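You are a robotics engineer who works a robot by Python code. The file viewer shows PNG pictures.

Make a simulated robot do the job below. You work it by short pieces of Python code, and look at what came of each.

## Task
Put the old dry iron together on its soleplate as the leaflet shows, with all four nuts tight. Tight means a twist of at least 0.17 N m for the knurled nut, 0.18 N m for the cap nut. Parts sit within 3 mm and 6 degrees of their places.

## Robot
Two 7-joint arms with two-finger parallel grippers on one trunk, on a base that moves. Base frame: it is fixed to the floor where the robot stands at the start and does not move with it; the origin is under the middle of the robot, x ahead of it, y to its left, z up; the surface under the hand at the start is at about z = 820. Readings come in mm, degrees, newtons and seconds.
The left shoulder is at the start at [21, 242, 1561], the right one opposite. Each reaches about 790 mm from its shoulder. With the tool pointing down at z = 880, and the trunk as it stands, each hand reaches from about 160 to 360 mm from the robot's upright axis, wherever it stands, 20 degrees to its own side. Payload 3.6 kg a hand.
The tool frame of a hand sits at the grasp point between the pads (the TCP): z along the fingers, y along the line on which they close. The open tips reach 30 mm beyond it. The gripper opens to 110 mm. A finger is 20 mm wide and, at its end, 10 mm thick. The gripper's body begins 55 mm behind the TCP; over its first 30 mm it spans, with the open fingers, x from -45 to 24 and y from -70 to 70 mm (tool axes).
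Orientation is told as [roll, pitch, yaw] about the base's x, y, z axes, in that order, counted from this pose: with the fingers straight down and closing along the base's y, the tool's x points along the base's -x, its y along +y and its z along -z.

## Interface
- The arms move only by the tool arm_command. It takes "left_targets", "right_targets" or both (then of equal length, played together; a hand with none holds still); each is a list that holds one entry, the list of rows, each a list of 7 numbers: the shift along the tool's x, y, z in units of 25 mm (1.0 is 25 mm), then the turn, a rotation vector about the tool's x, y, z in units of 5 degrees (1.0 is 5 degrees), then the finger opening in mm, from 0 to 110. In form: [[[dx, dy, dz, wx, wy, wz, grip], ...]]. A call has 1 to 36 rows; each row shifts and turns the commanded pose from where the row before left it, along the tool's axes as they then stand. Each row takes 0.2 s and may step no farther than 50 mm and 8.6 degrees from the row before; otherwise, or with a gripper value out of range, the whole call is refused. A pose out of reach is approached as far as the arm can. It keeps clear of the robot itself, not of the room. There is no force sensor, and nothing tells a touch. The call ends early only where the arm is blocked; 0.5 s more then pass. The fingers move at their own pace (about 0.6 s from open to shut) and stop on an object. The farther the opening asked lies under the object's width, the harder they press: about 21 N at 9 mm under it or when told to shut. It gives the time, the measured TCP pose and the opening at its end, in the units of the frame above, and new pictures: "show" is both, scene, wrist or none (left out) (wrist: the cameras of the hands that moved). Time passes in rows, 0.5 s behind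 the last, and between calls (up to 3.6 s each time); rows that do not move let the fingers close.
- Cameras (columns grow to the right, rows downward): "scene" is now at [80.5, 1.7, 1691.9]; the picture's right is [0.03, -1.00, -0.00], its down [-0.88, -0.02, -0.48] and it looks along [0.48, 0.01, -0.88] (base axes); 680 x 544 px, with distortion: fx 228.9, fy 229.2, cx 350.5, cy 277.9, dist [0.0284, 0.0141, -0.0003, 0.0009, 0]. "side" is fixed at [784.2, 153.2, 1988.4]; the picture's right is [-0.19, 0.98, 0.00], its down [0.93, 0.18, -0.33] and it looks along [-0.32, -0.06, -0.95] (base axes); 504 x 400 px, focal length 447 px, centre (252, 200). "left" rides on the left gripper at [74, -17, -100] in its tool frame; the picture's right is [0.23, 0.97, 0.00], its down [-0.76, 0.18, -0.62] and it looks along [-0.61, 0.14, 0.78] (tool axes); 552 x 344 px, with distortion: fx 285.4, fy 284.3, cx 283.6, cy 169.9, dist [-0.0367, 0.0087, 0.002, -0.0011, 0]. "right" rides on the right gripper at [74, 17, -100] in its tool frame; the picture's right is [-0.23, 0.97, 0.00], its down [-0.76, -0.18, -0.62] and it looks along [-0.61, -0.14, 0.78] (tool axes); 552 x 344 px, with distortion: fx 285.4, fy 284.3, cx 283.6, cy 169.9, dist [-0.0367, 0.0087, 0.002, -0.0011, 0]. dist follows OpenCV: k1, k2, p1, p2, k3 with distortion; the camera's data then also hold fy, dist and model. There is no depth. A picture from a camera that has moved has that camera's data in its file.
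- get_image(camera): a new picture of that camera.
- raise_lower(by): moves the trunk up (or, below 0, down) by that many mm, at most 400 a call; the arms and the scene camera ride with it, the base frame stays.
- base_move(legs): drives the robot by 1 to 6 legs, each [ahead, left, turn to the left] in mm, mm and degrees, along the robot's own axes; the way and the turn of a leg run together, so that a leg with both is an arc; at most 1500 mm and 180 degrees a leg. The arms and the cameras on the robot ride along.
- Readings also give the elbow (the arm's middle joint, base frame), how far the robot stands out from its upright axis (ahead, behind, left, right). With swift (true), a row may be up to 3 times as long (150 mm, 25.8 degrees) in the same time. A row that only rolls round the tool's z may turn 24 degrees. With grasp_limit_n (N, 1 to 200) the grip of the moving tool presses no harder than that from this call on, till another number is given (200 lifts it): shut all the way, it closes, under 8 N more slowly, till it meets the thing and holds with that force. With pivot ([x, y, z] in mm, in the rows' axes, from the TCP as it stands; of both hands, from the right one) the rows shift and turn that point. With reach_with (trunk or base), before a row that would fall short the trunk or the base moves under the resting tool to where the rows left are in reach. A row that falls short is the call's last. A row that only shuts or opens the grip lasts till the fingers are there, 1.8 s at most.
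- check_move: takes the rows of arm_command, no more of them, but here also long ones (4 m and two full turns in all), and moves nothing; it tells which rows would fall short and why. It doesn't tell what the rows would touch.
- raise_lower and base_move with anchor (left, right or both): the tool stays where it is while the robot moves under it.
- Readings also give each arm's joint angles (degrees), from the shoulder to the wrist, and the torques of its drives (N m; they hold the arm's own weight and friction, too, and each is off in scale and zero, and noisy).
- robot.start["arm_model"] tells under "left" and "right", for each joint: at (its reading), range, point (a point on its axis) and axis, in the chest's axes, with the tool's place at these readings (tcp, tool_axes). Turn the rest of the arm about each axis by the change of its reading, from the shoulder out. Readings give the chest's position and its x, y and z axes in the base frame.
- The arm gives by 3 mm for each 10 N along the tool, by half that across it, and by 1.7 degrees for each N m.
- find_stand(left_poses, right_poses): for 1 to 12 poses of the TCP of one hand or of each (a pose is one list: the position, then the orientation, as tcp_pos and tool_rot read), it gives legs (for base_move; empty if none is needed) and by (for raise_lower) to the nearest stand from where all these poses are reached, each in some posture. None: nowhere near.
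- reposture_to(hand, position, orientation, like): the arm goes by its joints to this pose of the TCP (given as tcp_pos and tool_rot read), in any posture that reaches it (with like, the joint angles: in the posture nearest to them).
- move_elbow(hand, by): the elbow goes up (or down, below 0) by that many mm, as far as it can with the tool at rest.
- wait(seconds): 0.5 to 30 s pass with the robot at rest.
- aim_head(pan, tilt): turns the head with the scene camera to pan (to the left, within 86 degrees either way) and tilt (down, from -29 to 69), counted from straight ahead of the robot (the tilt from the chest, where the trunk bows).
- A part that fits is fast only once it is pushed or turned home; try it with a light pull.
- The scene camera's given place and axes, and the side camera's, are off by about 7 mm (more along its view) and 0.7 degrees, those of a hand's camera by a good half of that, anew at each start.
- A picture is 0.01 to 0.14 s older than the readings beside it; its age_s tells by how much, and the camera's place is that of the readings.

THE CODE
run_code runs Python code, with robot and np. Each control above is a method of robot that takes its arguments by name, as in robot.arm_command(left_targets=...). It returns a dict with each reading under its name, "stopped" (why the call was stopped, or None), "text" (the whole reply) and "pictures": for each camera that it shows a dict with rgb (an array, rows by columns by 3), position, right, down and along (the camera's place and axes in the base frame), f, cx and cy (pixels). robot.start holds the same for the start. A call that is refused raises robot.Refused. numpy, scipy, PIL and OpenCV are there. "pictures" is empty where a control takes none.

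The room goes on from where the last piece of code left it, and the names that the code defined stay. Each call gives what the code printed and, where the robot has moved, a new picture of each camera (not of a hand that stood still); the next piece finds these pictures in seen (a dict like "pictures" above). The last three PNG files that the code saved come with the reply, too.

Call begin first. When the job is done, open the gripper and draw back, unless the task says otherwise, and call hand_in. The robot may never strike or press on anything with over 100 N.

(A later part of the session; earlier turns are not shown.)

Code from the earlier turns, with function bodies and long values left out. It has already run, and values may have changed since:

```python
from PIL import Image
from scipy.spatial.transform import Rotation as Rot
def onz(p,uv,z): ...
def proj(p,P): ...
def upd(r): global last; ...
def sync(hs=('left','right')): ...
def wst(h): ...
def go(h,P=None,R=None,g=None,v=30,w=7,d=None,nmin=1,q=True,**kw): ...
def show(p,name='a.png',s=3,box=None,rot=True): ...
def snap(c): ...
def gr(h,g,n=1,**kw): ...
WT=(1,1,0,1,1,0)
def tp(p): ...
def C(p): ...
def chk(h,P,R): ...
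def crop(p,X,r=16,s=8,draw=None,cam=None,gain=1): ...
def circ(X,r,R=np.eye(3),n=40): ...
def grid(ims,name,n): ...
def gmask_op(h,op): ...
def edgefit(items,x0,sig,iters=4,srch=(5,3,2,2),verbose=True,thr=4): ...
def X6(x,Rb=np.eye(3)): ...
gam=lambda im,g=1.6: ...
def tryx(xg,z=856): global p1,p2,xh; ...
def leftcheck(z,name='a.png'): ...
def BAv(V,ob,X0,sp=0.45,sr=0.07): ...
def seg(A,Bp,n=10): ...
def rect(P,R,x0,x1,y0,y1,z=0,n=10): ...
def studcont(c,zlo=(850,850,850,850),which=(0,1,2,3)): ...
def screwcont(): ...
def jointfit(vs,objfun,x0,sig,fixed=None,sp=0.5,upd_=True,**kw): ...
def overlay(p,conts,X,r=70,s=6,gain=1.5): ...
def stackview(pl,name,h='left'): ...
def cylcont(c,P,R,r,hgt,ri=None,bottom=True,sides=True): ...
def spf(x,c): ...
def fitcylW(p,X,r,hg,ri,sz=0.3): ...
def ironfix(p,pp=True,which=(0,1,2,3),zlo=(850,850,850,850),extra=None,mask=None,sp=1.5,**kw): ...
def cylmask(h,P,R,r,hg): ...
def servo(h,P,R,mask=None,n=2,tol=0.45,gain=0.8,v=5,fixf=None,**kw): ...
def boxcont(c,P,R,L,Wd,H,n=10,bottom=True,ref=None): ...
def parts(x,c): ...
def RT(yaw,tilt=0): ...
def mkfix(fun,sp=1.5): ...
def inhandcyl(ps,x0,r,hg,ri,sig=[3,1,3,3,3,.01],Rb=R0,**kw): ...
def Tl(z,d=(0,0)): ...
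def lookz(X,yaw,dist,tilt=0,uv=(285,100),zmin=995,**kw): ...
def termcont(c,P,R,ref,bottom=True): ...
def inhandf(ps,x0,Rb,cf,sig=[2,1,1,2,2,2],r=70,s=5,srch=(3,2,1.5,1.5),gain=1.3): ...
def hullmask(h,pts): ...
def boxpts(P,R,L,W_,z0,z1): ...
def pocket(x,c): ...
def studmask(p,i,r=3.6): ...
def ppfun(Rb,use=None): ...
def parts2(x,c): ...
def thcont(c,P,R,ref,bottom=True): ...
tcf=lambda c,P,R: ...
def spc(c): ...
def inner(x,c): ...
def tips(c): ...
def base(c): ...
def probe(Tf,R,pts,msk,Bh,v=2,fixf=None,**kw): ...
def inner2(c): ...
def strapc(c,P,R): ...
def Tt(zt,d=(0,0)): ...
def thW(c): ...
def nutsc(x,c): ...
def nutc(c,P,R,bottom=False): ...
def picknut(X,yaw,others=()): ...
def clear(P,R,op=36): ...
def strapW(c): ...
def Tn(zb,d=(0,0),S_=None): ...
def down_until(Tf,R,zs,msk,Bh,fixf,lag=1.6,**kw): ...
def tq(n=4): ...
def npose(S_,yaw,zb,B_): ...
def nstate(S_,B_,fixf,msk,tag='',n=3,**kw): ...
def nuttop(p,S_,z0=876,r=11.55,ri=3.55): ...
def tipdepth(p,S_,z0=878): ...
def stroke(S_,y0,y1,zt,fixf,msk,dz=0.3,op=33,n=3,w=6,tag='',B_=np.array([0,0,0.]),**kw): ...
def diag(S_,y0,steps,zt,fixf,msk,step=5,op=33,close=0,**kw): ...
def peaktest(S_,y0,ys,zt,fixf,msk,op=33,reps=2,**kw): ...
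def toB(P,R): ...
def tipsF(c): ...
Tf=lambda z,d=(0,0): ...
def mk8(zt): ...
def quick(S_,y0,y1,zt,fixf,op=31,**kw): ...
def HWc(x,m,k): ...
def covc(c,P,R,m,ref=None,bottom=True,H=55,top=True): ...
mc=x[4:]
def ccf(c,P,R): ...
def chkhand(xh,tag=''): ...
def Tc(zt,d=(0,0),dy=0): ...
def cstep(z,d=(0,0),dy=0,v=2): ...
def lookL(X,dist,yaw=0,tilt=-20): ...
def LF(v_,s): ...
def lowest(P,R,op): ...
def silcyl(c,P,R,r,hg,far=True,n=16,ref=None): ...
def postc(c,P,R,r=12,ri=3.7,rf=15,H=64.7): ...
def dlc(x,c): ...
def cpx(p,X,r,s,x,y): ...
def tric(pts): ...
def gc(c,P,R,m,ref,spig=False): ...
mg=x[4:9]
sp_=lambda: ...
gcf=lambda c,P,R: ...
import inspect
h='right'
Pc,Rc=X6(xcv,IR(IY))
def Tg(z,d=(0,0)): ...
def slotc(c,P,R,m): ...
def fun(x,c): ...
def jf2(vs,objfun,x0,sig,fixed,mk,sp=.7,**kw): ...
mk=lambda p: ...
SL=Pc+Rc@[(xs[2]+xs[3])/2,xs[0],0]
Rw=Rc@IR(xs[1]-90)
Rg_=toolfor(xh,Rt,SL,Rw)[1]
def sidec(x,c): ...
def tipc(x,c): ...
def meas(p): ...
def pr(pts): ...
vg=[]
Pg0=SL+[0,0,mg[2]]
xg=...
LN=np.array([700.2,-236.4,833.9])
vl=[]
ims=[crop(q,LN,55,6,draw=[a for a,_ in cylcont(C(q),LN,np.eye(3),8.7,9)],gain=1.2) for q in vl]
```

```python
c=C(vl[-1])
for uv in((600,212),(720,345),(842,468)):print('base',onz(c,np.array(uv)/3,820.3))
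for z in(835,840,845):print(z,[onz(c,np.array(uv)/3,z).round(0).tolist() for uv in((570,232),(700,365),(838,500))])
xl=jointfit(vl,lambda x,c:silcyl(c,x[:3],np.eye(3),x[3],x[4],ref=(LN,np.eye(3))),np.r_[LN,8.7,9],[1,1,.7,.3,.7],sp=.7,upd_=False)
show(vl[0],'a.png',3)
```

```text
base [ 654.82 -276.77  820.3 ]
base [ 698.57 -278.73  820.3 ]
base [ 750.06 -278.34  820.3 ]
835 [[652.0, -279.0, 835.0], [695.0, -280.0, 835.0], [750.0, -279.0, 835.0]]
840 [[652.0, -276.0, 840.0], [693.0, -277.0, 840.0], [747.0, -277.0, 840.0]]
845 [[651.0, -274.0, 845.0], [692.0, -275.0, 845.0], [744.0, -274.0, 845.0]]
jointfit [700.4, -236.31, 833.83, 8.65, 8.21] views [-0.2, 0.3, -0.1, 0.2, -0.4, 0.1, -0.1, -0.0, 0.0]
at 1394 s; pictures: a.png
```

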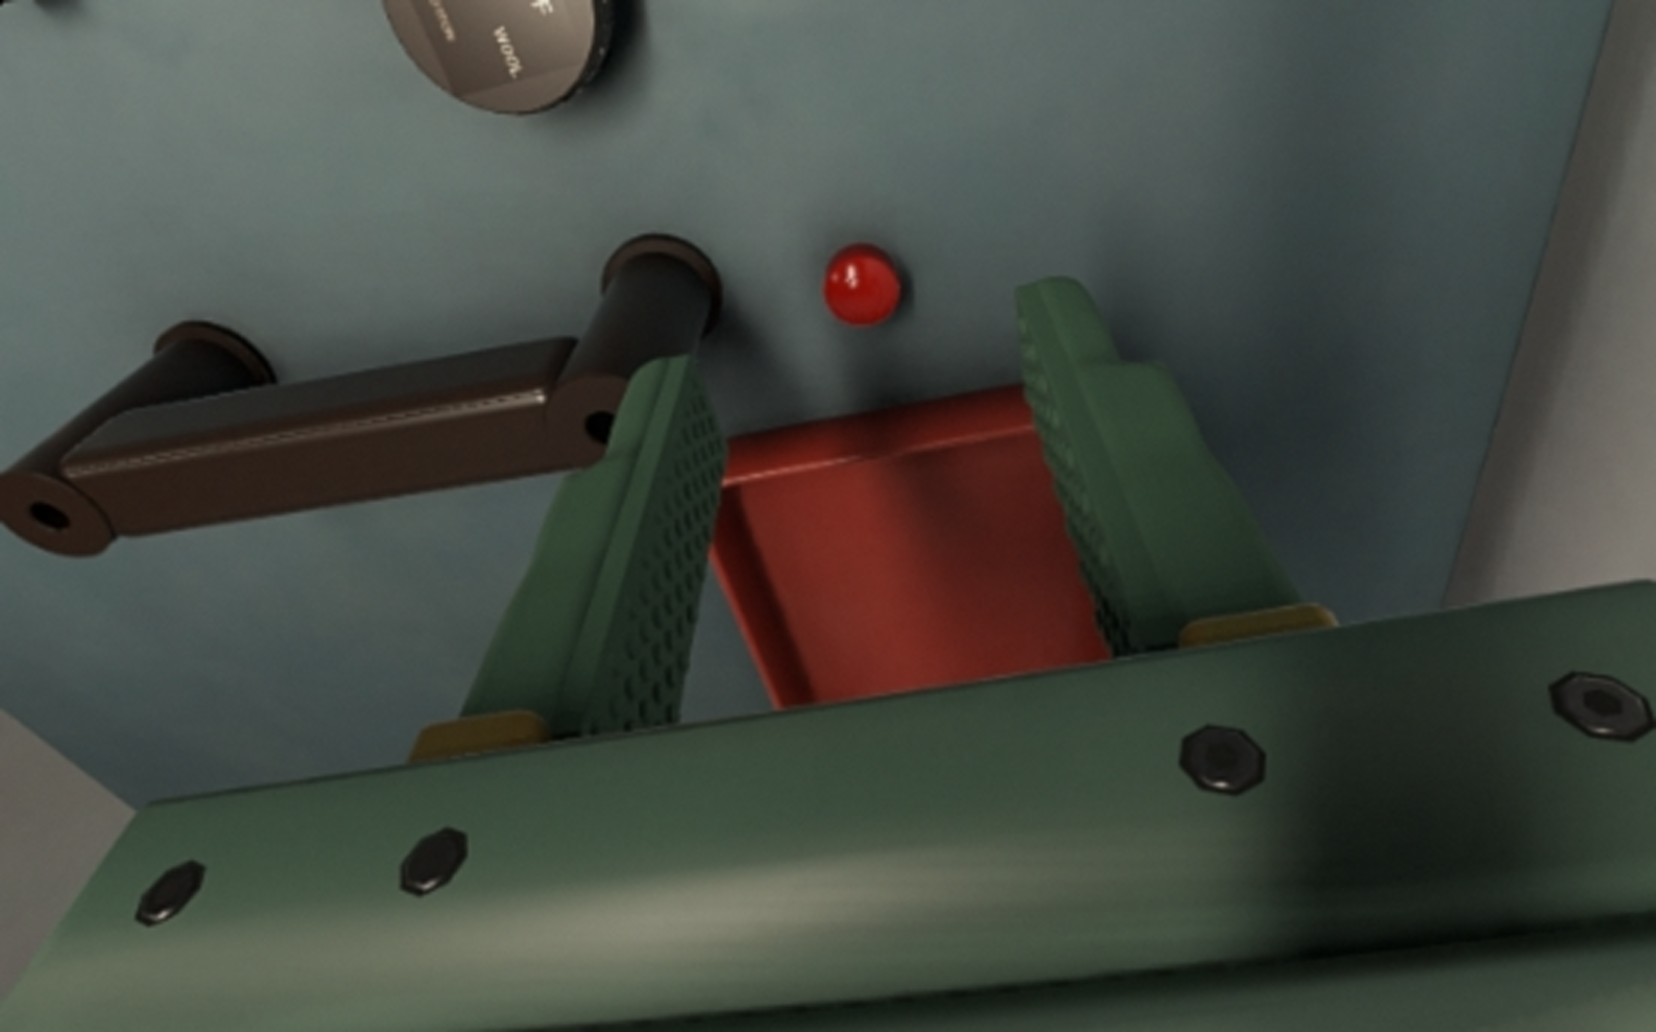

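```python
LN=xl[:3].copy();ml=xl[3:5].copy()
lfix=mkfix(lambda c:silcyl(c,LN,np.eye(3),*ml)*3+[(circ(np.array([650.9,-230.4,884.7]),4),None)][:0],sp=1.0)
R=RT(-30);PL=np.r_[LN[:2],856.0]
go(h,PL+[0,0,45],R,g=28,v=20)
p=servo(h,PL+[0,0,18],R,n=2,fixf=lfix)
im=overlay(p,p['fx'],LN,r=80,s=6,gain=1.2);Image.fromarray(im).save('a.png');wst(h)
```

```text
right [ 700.4  -235.09  898.  ] [ -0.1   0.2 -29.8] op 28.5 err [-0.01  1.23 -3.  ] [0.01 0.22 0.2 ] elb [ 431.08 -257.06 1188.3 ] q [  87   43 -104   54 -107   82 -163]
fix [0.77, 0.35, -0.21] tool-cmd [2.88, 0.56, -2.37] [-0.02, 0.01, 0.29]
fix [0.2, -1.35, -0.84] tool-cmd [0.94, -1.12, -0.95] [-0.08, 0.02, 0.27]
right [ 701.21 -235.76  873.9 ] [ -0.1  -0.  -29.8] op 28.5 err [0.06 1.45 0.66] [-0.05  0.04  0.06] elb [ 433.91 -251.94 1172.  ] q [  84   42 -104   51 -106   79 -164]
at 1397 s; pictures: scene, right, side, a.png
```

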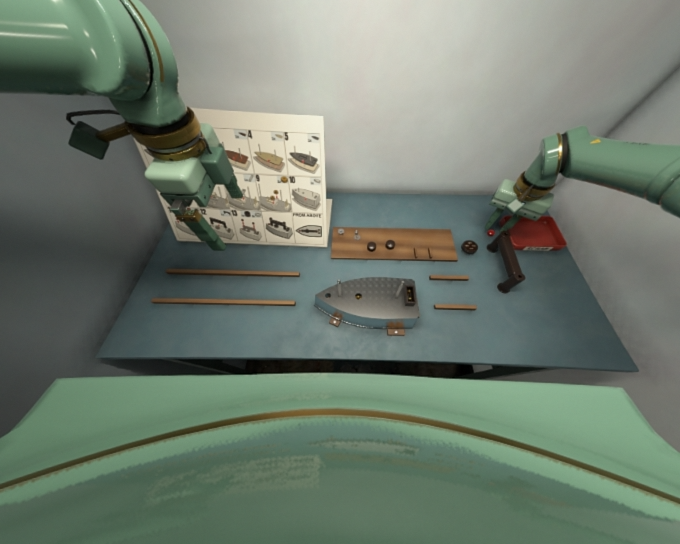

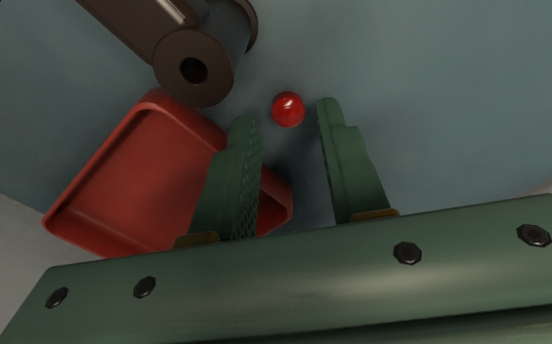

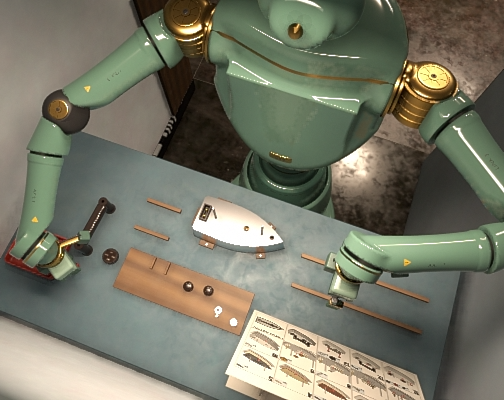

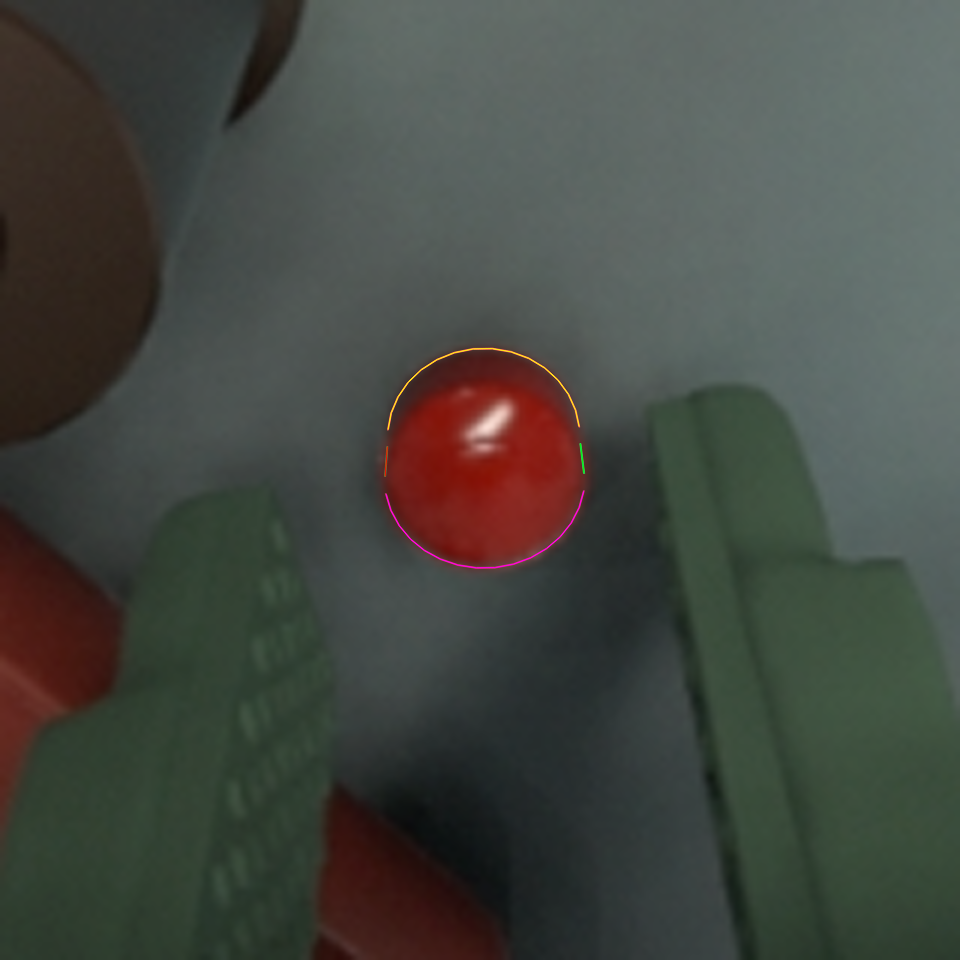

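```python
p=servo(h,PL+[0,0,.3],R,n=3,fixf=lfix,v=6)
P_,R_=tp(p);print('lens in tool',R_.T@(LN-P_))
pl0=p
gr(h,0,grasp_limit_n=7);gr(h,0,n=2,grasp_limit_n=14)
p1=snap(h)
go(h,d=(0,0,12),v=5);p2=snap(h)
Rt=R_.T;xh=np.r_[R_.T@(LN-P_),0,0,0];xt0=xh[:3].copy()
lcf=lambda c,P,R:silcyl(c,P,R,*ml,ref=(xt0,Rt))
ims=[]
for q in(pl0,p1,p2):
    x,im=inhandf([q],xh,Rt,lcf,sig=[1,1,1,2,2,.01],r=45,s=7);ims.append(im)
grid(ims,'a.png',3)
```

```text
fix [0.26, -1.34, -1.39] tool-cmd [-0.57, 0.69, -0.57] [0.06, 0.08, -0.2]
fix [0.83, -0.83, -0.18] tool-cmd [-0.02, -0.18, 0.49] [0.04, 0.06, -0.25]
lens in tool [ 0.04  0.17 22.96]
opening 17.0
opening 17.1
right [ 698.63 -236.08  869.6 ] [  0.1  -0.1 -30.2] op 17.1 err [-1.77  0.24  1.3 ] [ 0.04 -0.14 -0.2 ] elb [ 433.01 -251.38 1170.8 ] q [  83   42 -104   51 -106   78 -163]
edgefit [0.07, 0.27, 22.94, 1.09, -0.15, -0.0] n 40 med 0.24 sd [0.34, 0.13, 0.54, 1.45, 1.84, 0.01]
edgefit [-0.09, 0.33, 21.93, 0.0, 0.07, -0.0] n 17 med 0.07 sd [0.43, 0.27, 0.79, 1.95, 1.95, 0.01]
edgefit [-0.22, 0.21, 22.01, 0.19, 0.42, 0.0] n 17 med 0.17 sd [0.48, 0.31, 0.85, 1.98, 2.05, 0.01]
at 1401 s; pictures: scene, right, side, a.png
```

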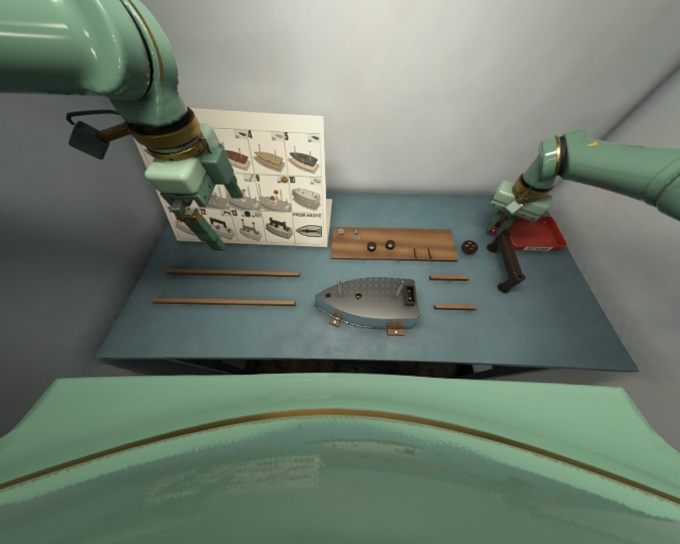

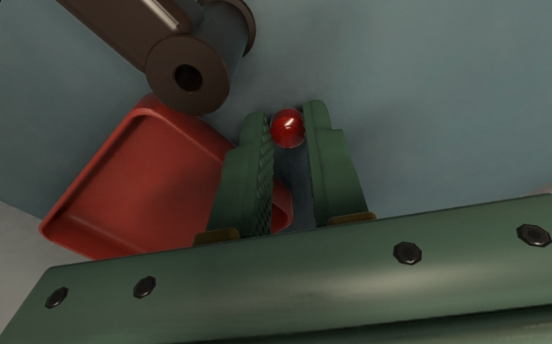

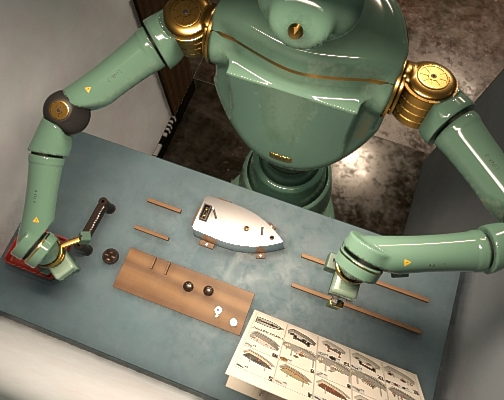

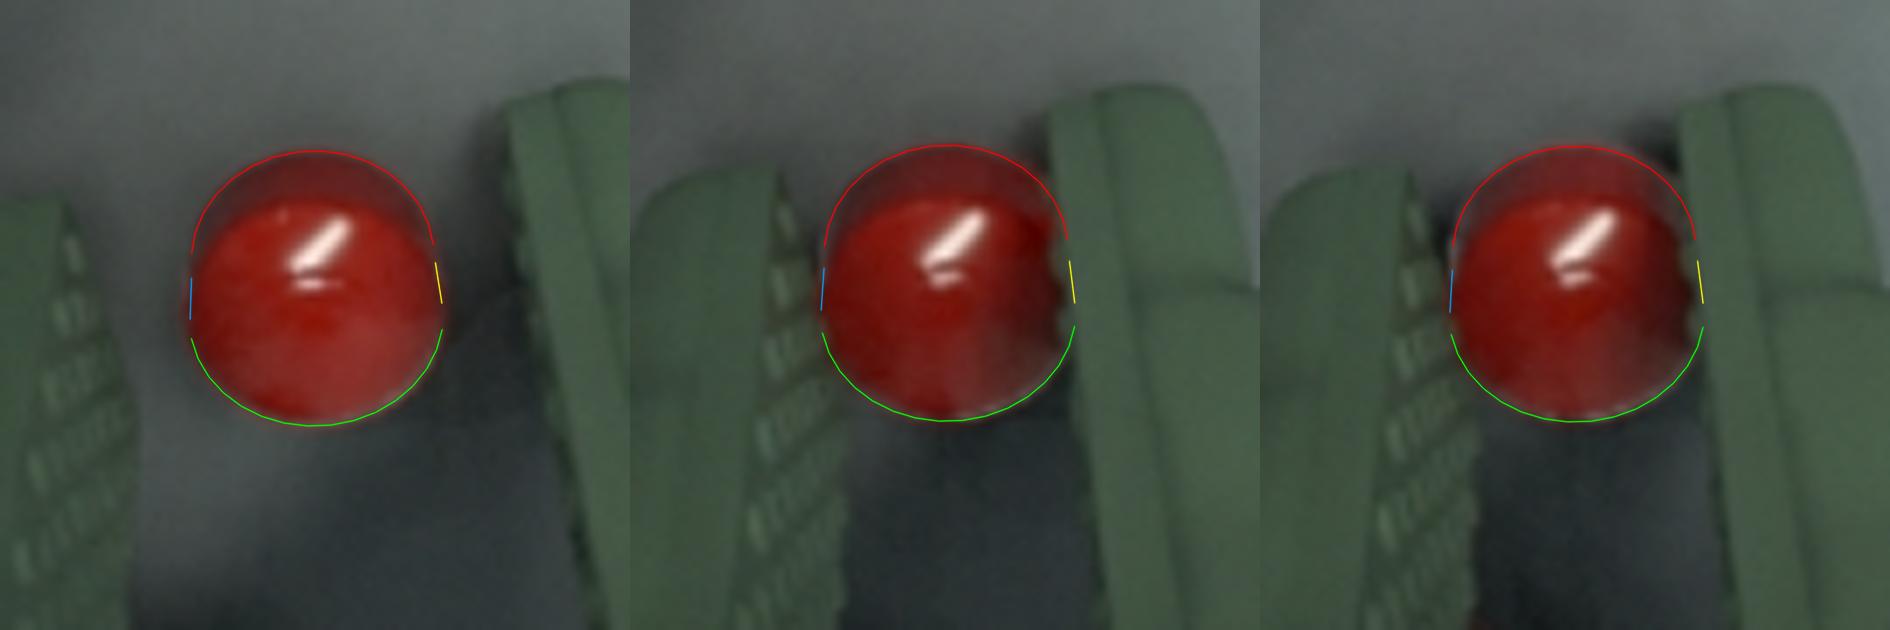

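```python
xh=np.array([-0.25,0.2,22.3,0,0,0.])
go(h,d=(0,0,90),v=15,q=False);go(h,[620,-120,990],RT(-60),v=25)
r=upd(robot.raise_lower(by=70));sync();wst('left');wst(h)
LH=Pc+Rc@[mc[4],0,0];print(LH)
R=RT(-90);Rt=RT(-30).T
Bh=xh[:3]+[0,0,ml[1]+.3]
def TL(z,d=(0,0)):return LH+[d[0],d[1],z]-R@Bh
print(TL(0),clear(TL(0),R,20),chk(h,TL(120),R)['text'])
go(h,[500,100,1050],R,v=30,q=False);go(h,TL(120),R);go(h,TL(45),R,v=20)
p=snap(h);show(p,'a.png',3)
```

```text
right [ 618.41 -117.78  991.5 ] [ -0.1   0.  -59.9] op 17.1 err [-1.59  2.22  1.5 ] [-0.05  0.09  0.1 ] elb [ 397.94 -296.09 1237.7 ] q [  98   53 -103   98 -119   95 -103]
left [ 540.32  391.89 1139.1 ] [ -0.3  -0.2 -89.9] op 110.0 err [0. 0. 0.] [0. 0. 0.] elb [ 392.39  641.43 1330.6 ] q [ 101   50  -95  116  130 -108   10]
right [ 619.7  -118.89 1060.5 ] [  0.1  -0.3 -59.9] op 17.1 err [0. 0. 0.] [0. 0. 0.] elb [ 389.33 -289.77 1303.5 ] q [  94   51 -101   94 -119   95 -106]
[467.52 223.51 884.29]
[467.32 223.76 915.1 ] 8.1 every row is in reach
right [ 468.02  223.03 1037.7 ] [ -0.1   0.3 -90.1] op 17.1 err [ 0.69 -0.73  2.6 ] [ 0.3  0.1 -0.1] elb [ 481.25  -65.71 1245.6 ] q [  83    6  -94  103 -135  106  -25]
right [467.62 222.96 963.8 ] [ -0.2   0.2 -90. ] op 17.1 err [ 0.3 -0.8  3.7] [0.2 0.2 0. ] elb [ 468.05  -60.43 1204.3 ] q [  76    5 -100   98 -139   98  -24]
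at 1411 s; pictures: scene, right, left, side, a.png
```

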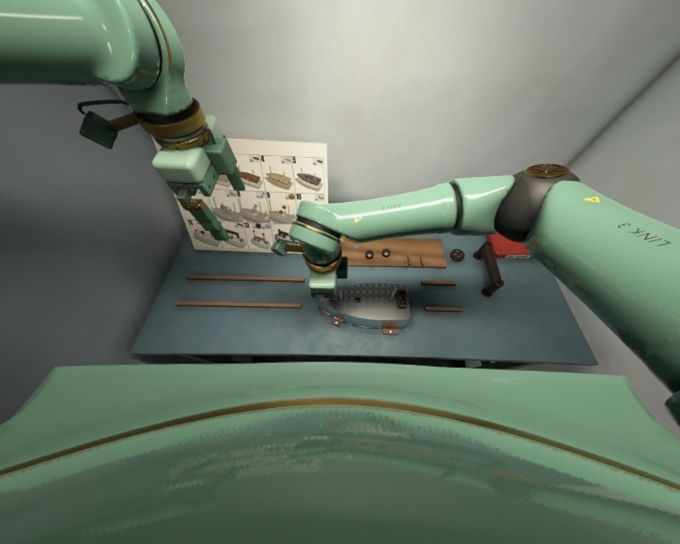

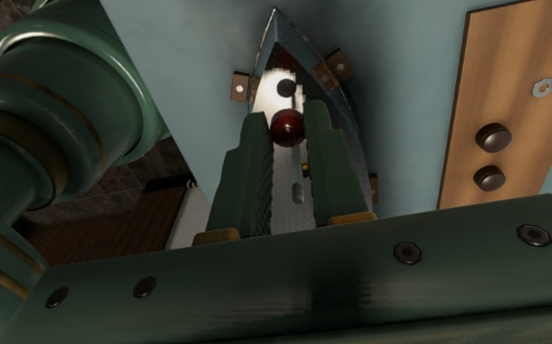

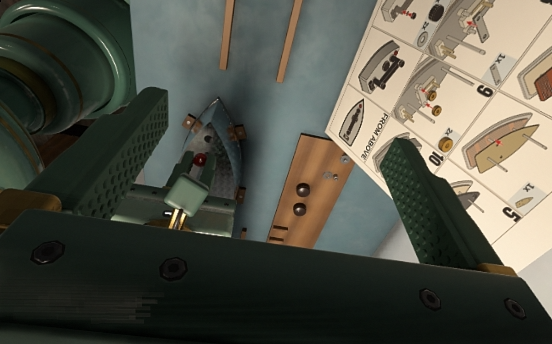

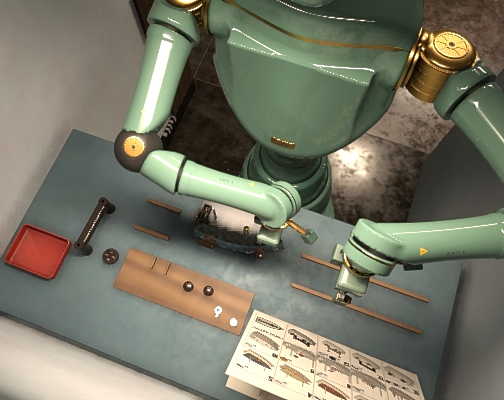

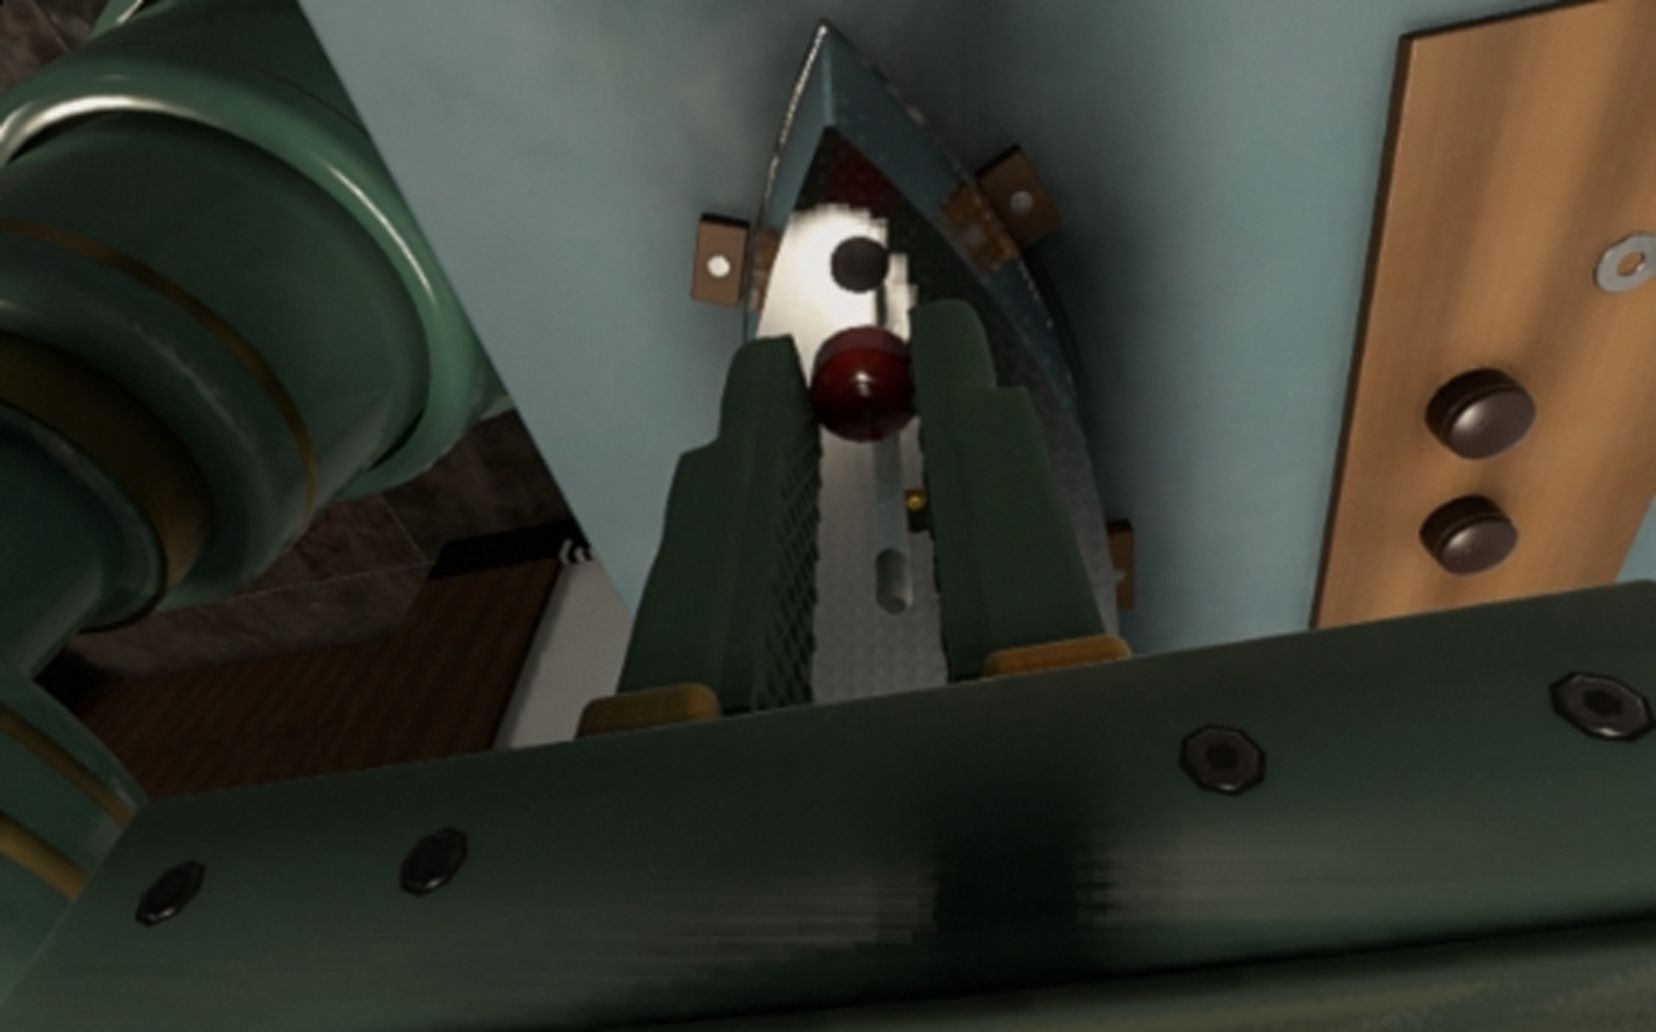

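```python
def mkfix2(fun,dz=-0.4,sp=1.5):
    def f(p,mask=None,**kw):
        P,R=tp(p);zz=p['tcp'][0][2]+dz-P[2];p['tp',WT]=(P+[0,0,zz],R);P,R=tp(p)
        c=C(p);fx=fun(c);m=gmask_op(p['hand'],p['op'])
        if mask is not None:m=m|mask
        x=edgefit([(p['rgb'],c,m,lambda x:[(a-np.r_[x,0],po) for a,po in fx])],np.zeros(2),[sp]*2,verbose=False,**kw)
        x=np.r_[x,0];p['tp',WT]=(P+x,R);print('fix',x.round(2).tolist(),'tool-cmd',(P+x-p['cmd'][0]).round(2).tolist(),np.degrees(Rot.from_matrix(R@p['cmd'][1].T).as_rotvec()).round(2).tolist());return fx
    return f
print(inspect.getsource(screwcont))
Ph,Rh=X6(xh,Rt);lm=cylmask(h,Ph,Rh,9.2,8.5)
hfix=mkfix2(lambda c:[(circ(LH,6.3,n=30)[:-1],None)])
vs=[]
for z in(40,28,18):
    p=servo(h,TL(z),R,mask=lm,n=2,fixf=hfix);vs.append(p)
ims=[overlay(q,q['fx']+screwcont(C(q))+covc(C(q),Pc,Rc,mc,bottom=False)[-3:-1],LH,r=80,s=4,gain=1.6) for q in vs];grid(ims,'a.png',3)
x,im=inhandf(vs,xh,Rt,lcf,sig=[1,1,.3,2,2,.01],r=45,s=7)
```

```text
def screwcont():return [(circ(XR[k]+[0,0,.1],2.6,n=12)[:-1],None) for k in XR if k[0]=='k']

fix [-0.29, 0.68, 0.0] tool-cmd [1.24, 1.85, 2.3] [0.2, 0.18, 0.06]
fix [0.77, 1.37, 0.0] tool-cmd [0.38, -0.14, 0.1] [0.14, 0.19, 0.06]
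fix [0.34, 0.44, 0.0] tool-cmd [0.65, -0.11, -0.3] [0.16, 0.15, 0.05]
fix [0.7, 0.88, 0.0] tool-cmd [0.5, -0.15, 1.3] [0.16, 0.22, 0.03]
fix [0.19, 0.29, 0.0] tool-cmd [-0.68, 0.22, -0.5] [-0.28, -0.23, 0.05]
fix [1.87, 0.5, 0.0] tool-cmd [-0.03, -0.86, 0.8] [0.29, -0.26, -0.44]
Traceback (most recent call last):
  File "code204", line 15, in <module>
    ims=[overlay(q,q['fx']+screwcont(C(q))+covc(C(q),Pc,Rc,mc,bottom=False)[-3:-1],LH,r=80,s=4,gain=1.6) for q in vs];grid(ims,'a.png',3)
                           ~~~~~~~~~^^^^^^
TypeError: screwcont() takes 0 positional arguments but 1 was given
at 1415 s; pictures: scene, right, side
```

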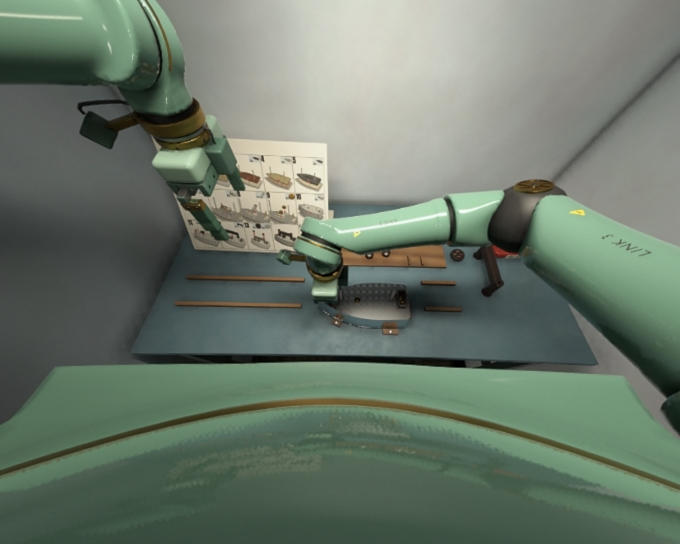

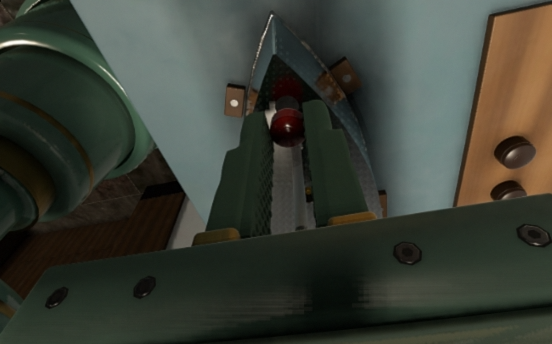

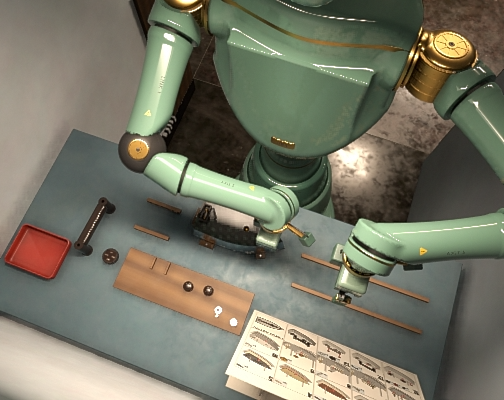

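```python
ims=[overlay(q,q['fx']+screwcont()+covc(C(q),Pc,Rc,mc,bottom=False)[-3:-1],LH,r=80,s=4,gain=1.8) for q in vs];grid(ims,'a.png',3)
x,im=inhandf(vs,xh,Rt,lcf,sig=[1,1,.3,2,2,.01],r=45,s=7)
```

```text
edgefit [-0.09, 0.34, 22.61, -0.12, 0.23, 0.0] n 51 med 0.24 sd [0.31, 0.22, 0.53, 1.93, 1.88, 0.01]
at 1415 s; pictures: a.png
```

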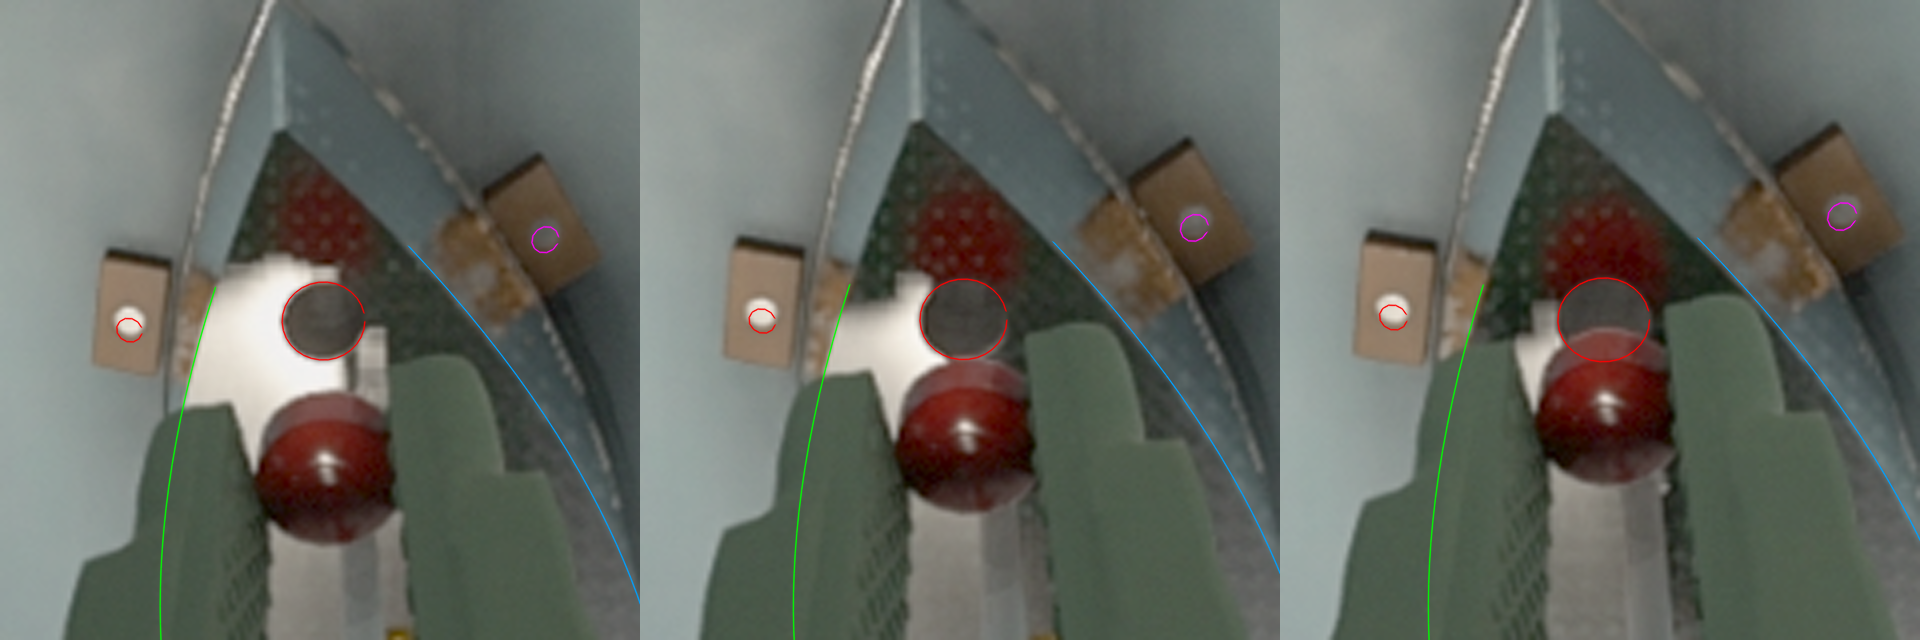

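```python
q=vs[1];uv0=np.round(proj(C(q),LH));
def cpx(x,y,i=1,r=80,s=4):return uv0-r+(np.array([x-640*i,y])+.5)/s-.5
A_=onz(C(q),cpx(917,120),884.3);B1=onz(C(q),cpx(858,262),884.3);B2=onz(C(q),cpx(1040,228),884.3);print(A_,B1,B2)
def nosec(x):
    return [(seg(A_+(B1-A_)*.12+[x[0],0,0],B1+[x[1],0,0],14),None),(seg(A_+(B2-A_)*.12+[x[2],0,0],B2+[x[3],0,0],14),None)]
xn=edgefit([(q['rgb'],C(q),None,nosec) for q in vs],np.zeros(4),[1]*4,srch=(3,2,1.5,1.5))
nfix=mkfix2(lambda c:nosec(xn)+[(circ(LH,6.3,n=30)[:-1],None)])
xh=np.array([-0.15,0.3,22.5,0,0,0.]);Bh=xh[:3]+[0,0,ml[1]+.3]
p=servo(h,TL(8),R,mask=lm,n=4,tol=.35,fixf=nfix)
p,zz=down_until(TL,R,[5.5,3.5,2,0.5],lm,Bh,nfix,lag=1.3)
im=overlay(p,p['fx'],LH,r=70,s=6,gain=1.8);Image.fromarray(im).save('a.png')
```

```text
[467.83 252.26 884.3 ] [455.08 235.34 884.3 ] [480.85 234.49 884.3 ]
edgefit [-0.87, -0.13, 0.6, -0.4] n 84 med 0.1 sd [0.12, 0.13, 0.12, 0.12]
fix [0.41, 0.55, 0.0] tool-cmd [0.52, -0.25, -1.1] [0.11, -0.22, 0.09]
fix [0.73, 0.87, 0.0] tool-cmd [0.2, 0.05, -0.4] [-0.3, 0.21, 0.05]
cmd 5.5 (0, 0) -> [ 0.03 -0.12  5.3 ] raw [-2.3 -1.2  5.7] rot [-0.2  0.2  0.1]
    torq [13.17, -3.93, 6.19, 3.02, -0.18, -0.23, 0.01]
cmd 3.5 (0, 0) -> [0.34 0.13 3.9 ] raw [-1.2 -0.8  4.3] rot [-0.2  0.2  0.1]
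    torq [13.16, -4.14, 5.91, 2.42, -0.2, -0.21, 0.0]
cmd 2 (0, 0) -> [-0.32  0.12  2.  ] raw [-0.9 -0.3  2.4] rot [-0.3  0.2  0.1]
    torq [12.78, -4.09, 6.64, 2.47, -0.23, -0.23, -0.04]
cmd 0.5 (0, 0) -> [0.07 0.45 0.8 ] raw [-1.1 -0.   1.2] rot [-0.2  0.2  0.1]
    torq [12.92, -3.36, 6.15, 2.9, -0.13, -0.02, -0.06]
at 1419 s; pictures: scene, right, side, a.png
```

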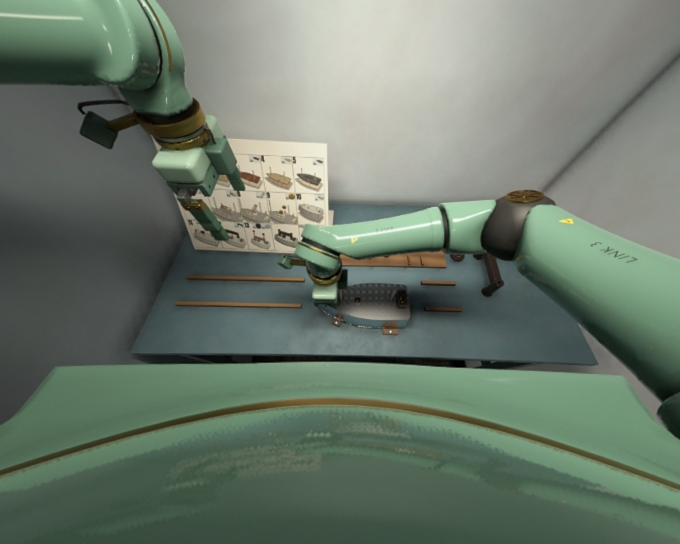

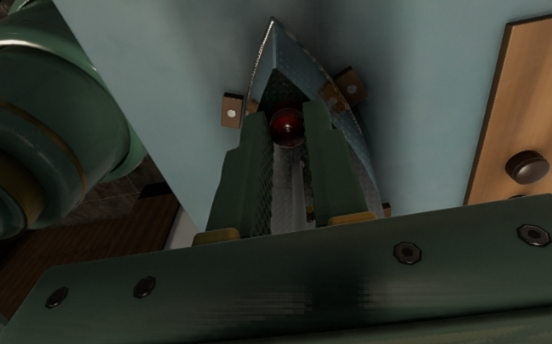

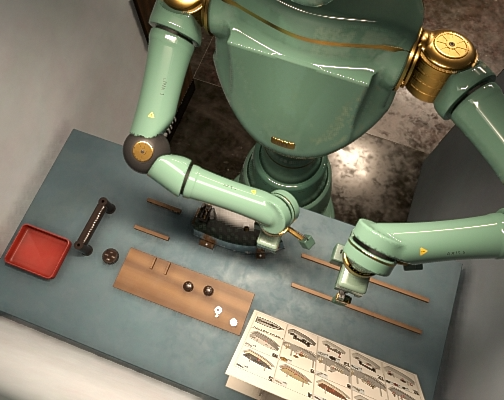

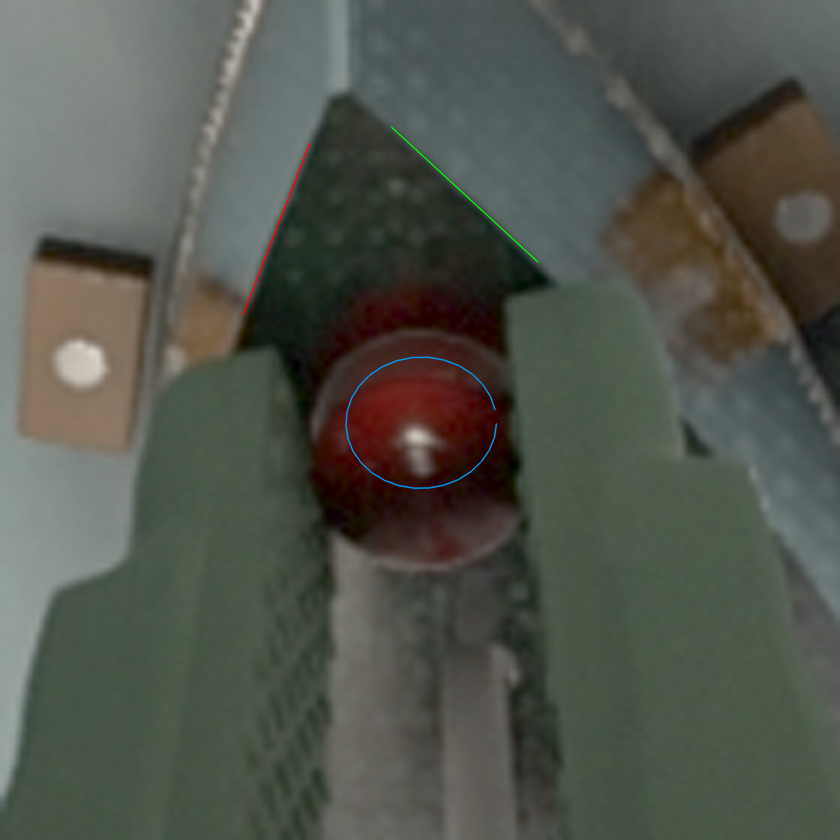

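```python
p,zz=down_until(TL,R,[-.7,-2,-3],lm,Bh,nfix,lag=1.5)
inhandf([p],xh,Rt,lcf,sig=[1,1,1,2,2,.01],r=45,s=7)
go(h,TL(zz),R,v=2,q=False);gr(h,28);go(h,TL(20),R,v=8,q=False);p=snap(h)
go(h,TL(125),R,g=60,v=25)
vg=[p]
for yaw,tl,dist in((0,-20,240),(-160,-20,240)):
    vg.append(lookz(LH+[0,0,5],yaw,dist,tilt=tl,zmin=985))
L1=LH+[0,0,8.5]
xl2=jointfit(vg,lambda x,c:silcyl(c,*X6(x),*ml,ref=(L1,np.eye(3))),np.r_[L1,0,0,0],[1.5,1.5,1.5,2,2,.01],fixed=lambda c:studcont(c,[886]*4,(0,1)),sp=.7);print(xl2[:3]-L1)
ims=[crop(q,L1,45,7,gain=1.6) for q in vg];grid(ims,'a.png',3)
```

```text
cmd -0.7 (0, 0) -> [0.01 0.57 0.8 ] raw [-1.1 -0.   1.2] rot [-0.2  0.2  0.1]
    torq [12.59, -4.8, 5.06, 3.11, 0.01, -0.05, 0.04]
edgefit [-0.09, 0.28, 22.88, 0.03, 0.8, -0.0] n 17 med 0.17 sd [0.4, 0.26, 0.76, 1.95, 2.23, 0.01]
opening 27.9
right [ 466.2   224.26 1041.  ] [ -0.2  -0.2 -90. ] op 59.9 err [-1.02  0.6   0.7 ] [-0.2  0.2 -0. ] elb [ 481.9   -61.56 1251.7 ] q [  84    5  -94  103 -133  105  -25]
!! ["right hand out of reach, approached as far as the arm can: row 13 (row 13: the arm would meet the robot's body; short by 6.0 mm and 7.0 degrees)"] None
right [414.57 226.01 999.8 ] [  2.  -17.5 -13.2] op 59.9 err [0. 0. 0.] [0. 0. 0.] elb [ 477.64    0.45 1302.9 ] q [  95   -7 -115  115 -142   93  -67]
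Traceback (most recent call last):
  File "code207", line 7, in <module>
    vg.append(lookz(LH+[0,0,5],yaw,dist,tilt=tl,zmin=985))
              ~~~~~^^^^^^^^^^^^^^^^^^^^^^^^^^^^^^^^^^^^^^
  File "code105", line 11, in lookz
    go(h,P,R,q=False,**kw);p=snap(h);return p
    ~~^^^^^^^^^^^^^^^^^^^^
  File "code8", line 43, in go
    r=send(h,mkrows(P0,Ra,P,R,grip[h],v,w,nmin),**kw)
  File "code8", line 34, in send
    print('!!',bad,r['stopped']);sync([h]);wst(h);raise Short()
                                                  ^^^^^^^^^^^^^
Short
at 1426 s; pictures: scene, right, side
```

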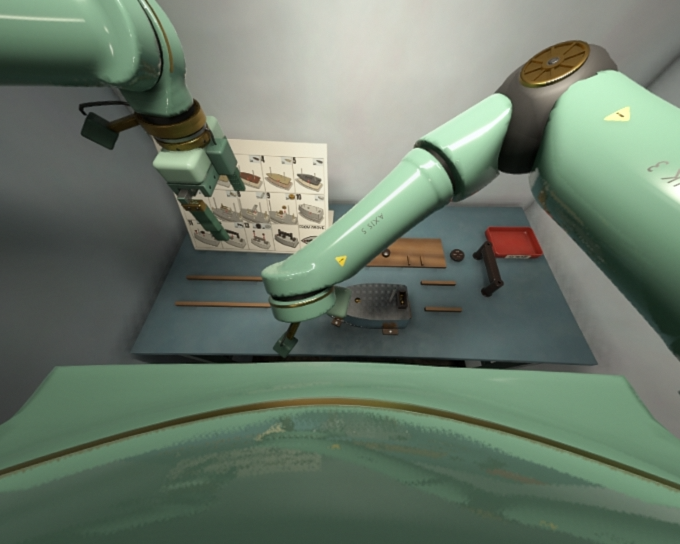

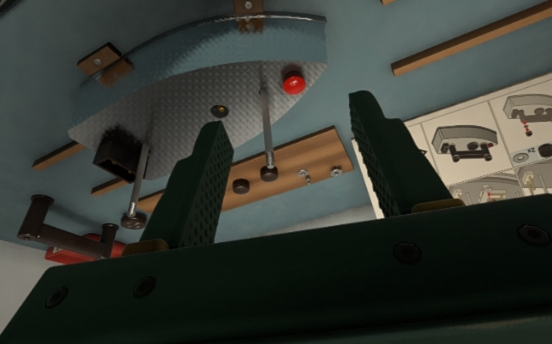

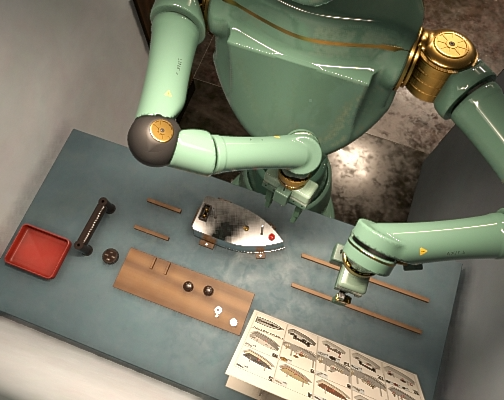

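```python
vg.append(snap(h))
go(h,[470,215,1040],RT(-70))
vg.append(lookz(LH+[0,0,5],-160,240,tilt=-15,zmin=985))
L1=LH+[0,0,8.5]
xl2=jointfit(vg,lambda x,c:silcyl(c,*X6(x),*ml,ref=(L1,np.eye(3))),np.r_[L1,0,0,0],[1.5,1.5,1.5,2,2,.01],fixed=lambda c:studcont(c,[886]*4,(0,1)),sp=.7);print(xl2[:3]-L1)
ims=[crop(q,L1,45,7,gain=1.6) for q in vg];grid(ims,'a.png',3)
```

```text
right [ 469.07  215.8  1038.9 ] [ -0.4  -0.1 -70.1] op 59.9 err [-0.93  0.8  -1.1 ] [-0.23  0.34 -0.1 ] elb [ 483.38  -69.52 1263.5 ] q [  87    6  -97  104 -130  102  -43]
jointfit [466.56, 222.05, 893.22, 0.38, 0.95, 0.0] views [-0.5, -1.7, -3.2, -0.8, 1.4, 0.8, 0.1, 0.5, -0.4]
[-0.96 -1.46  0.44]
at 1431 s; pictures: scene, right, side, a.png
```

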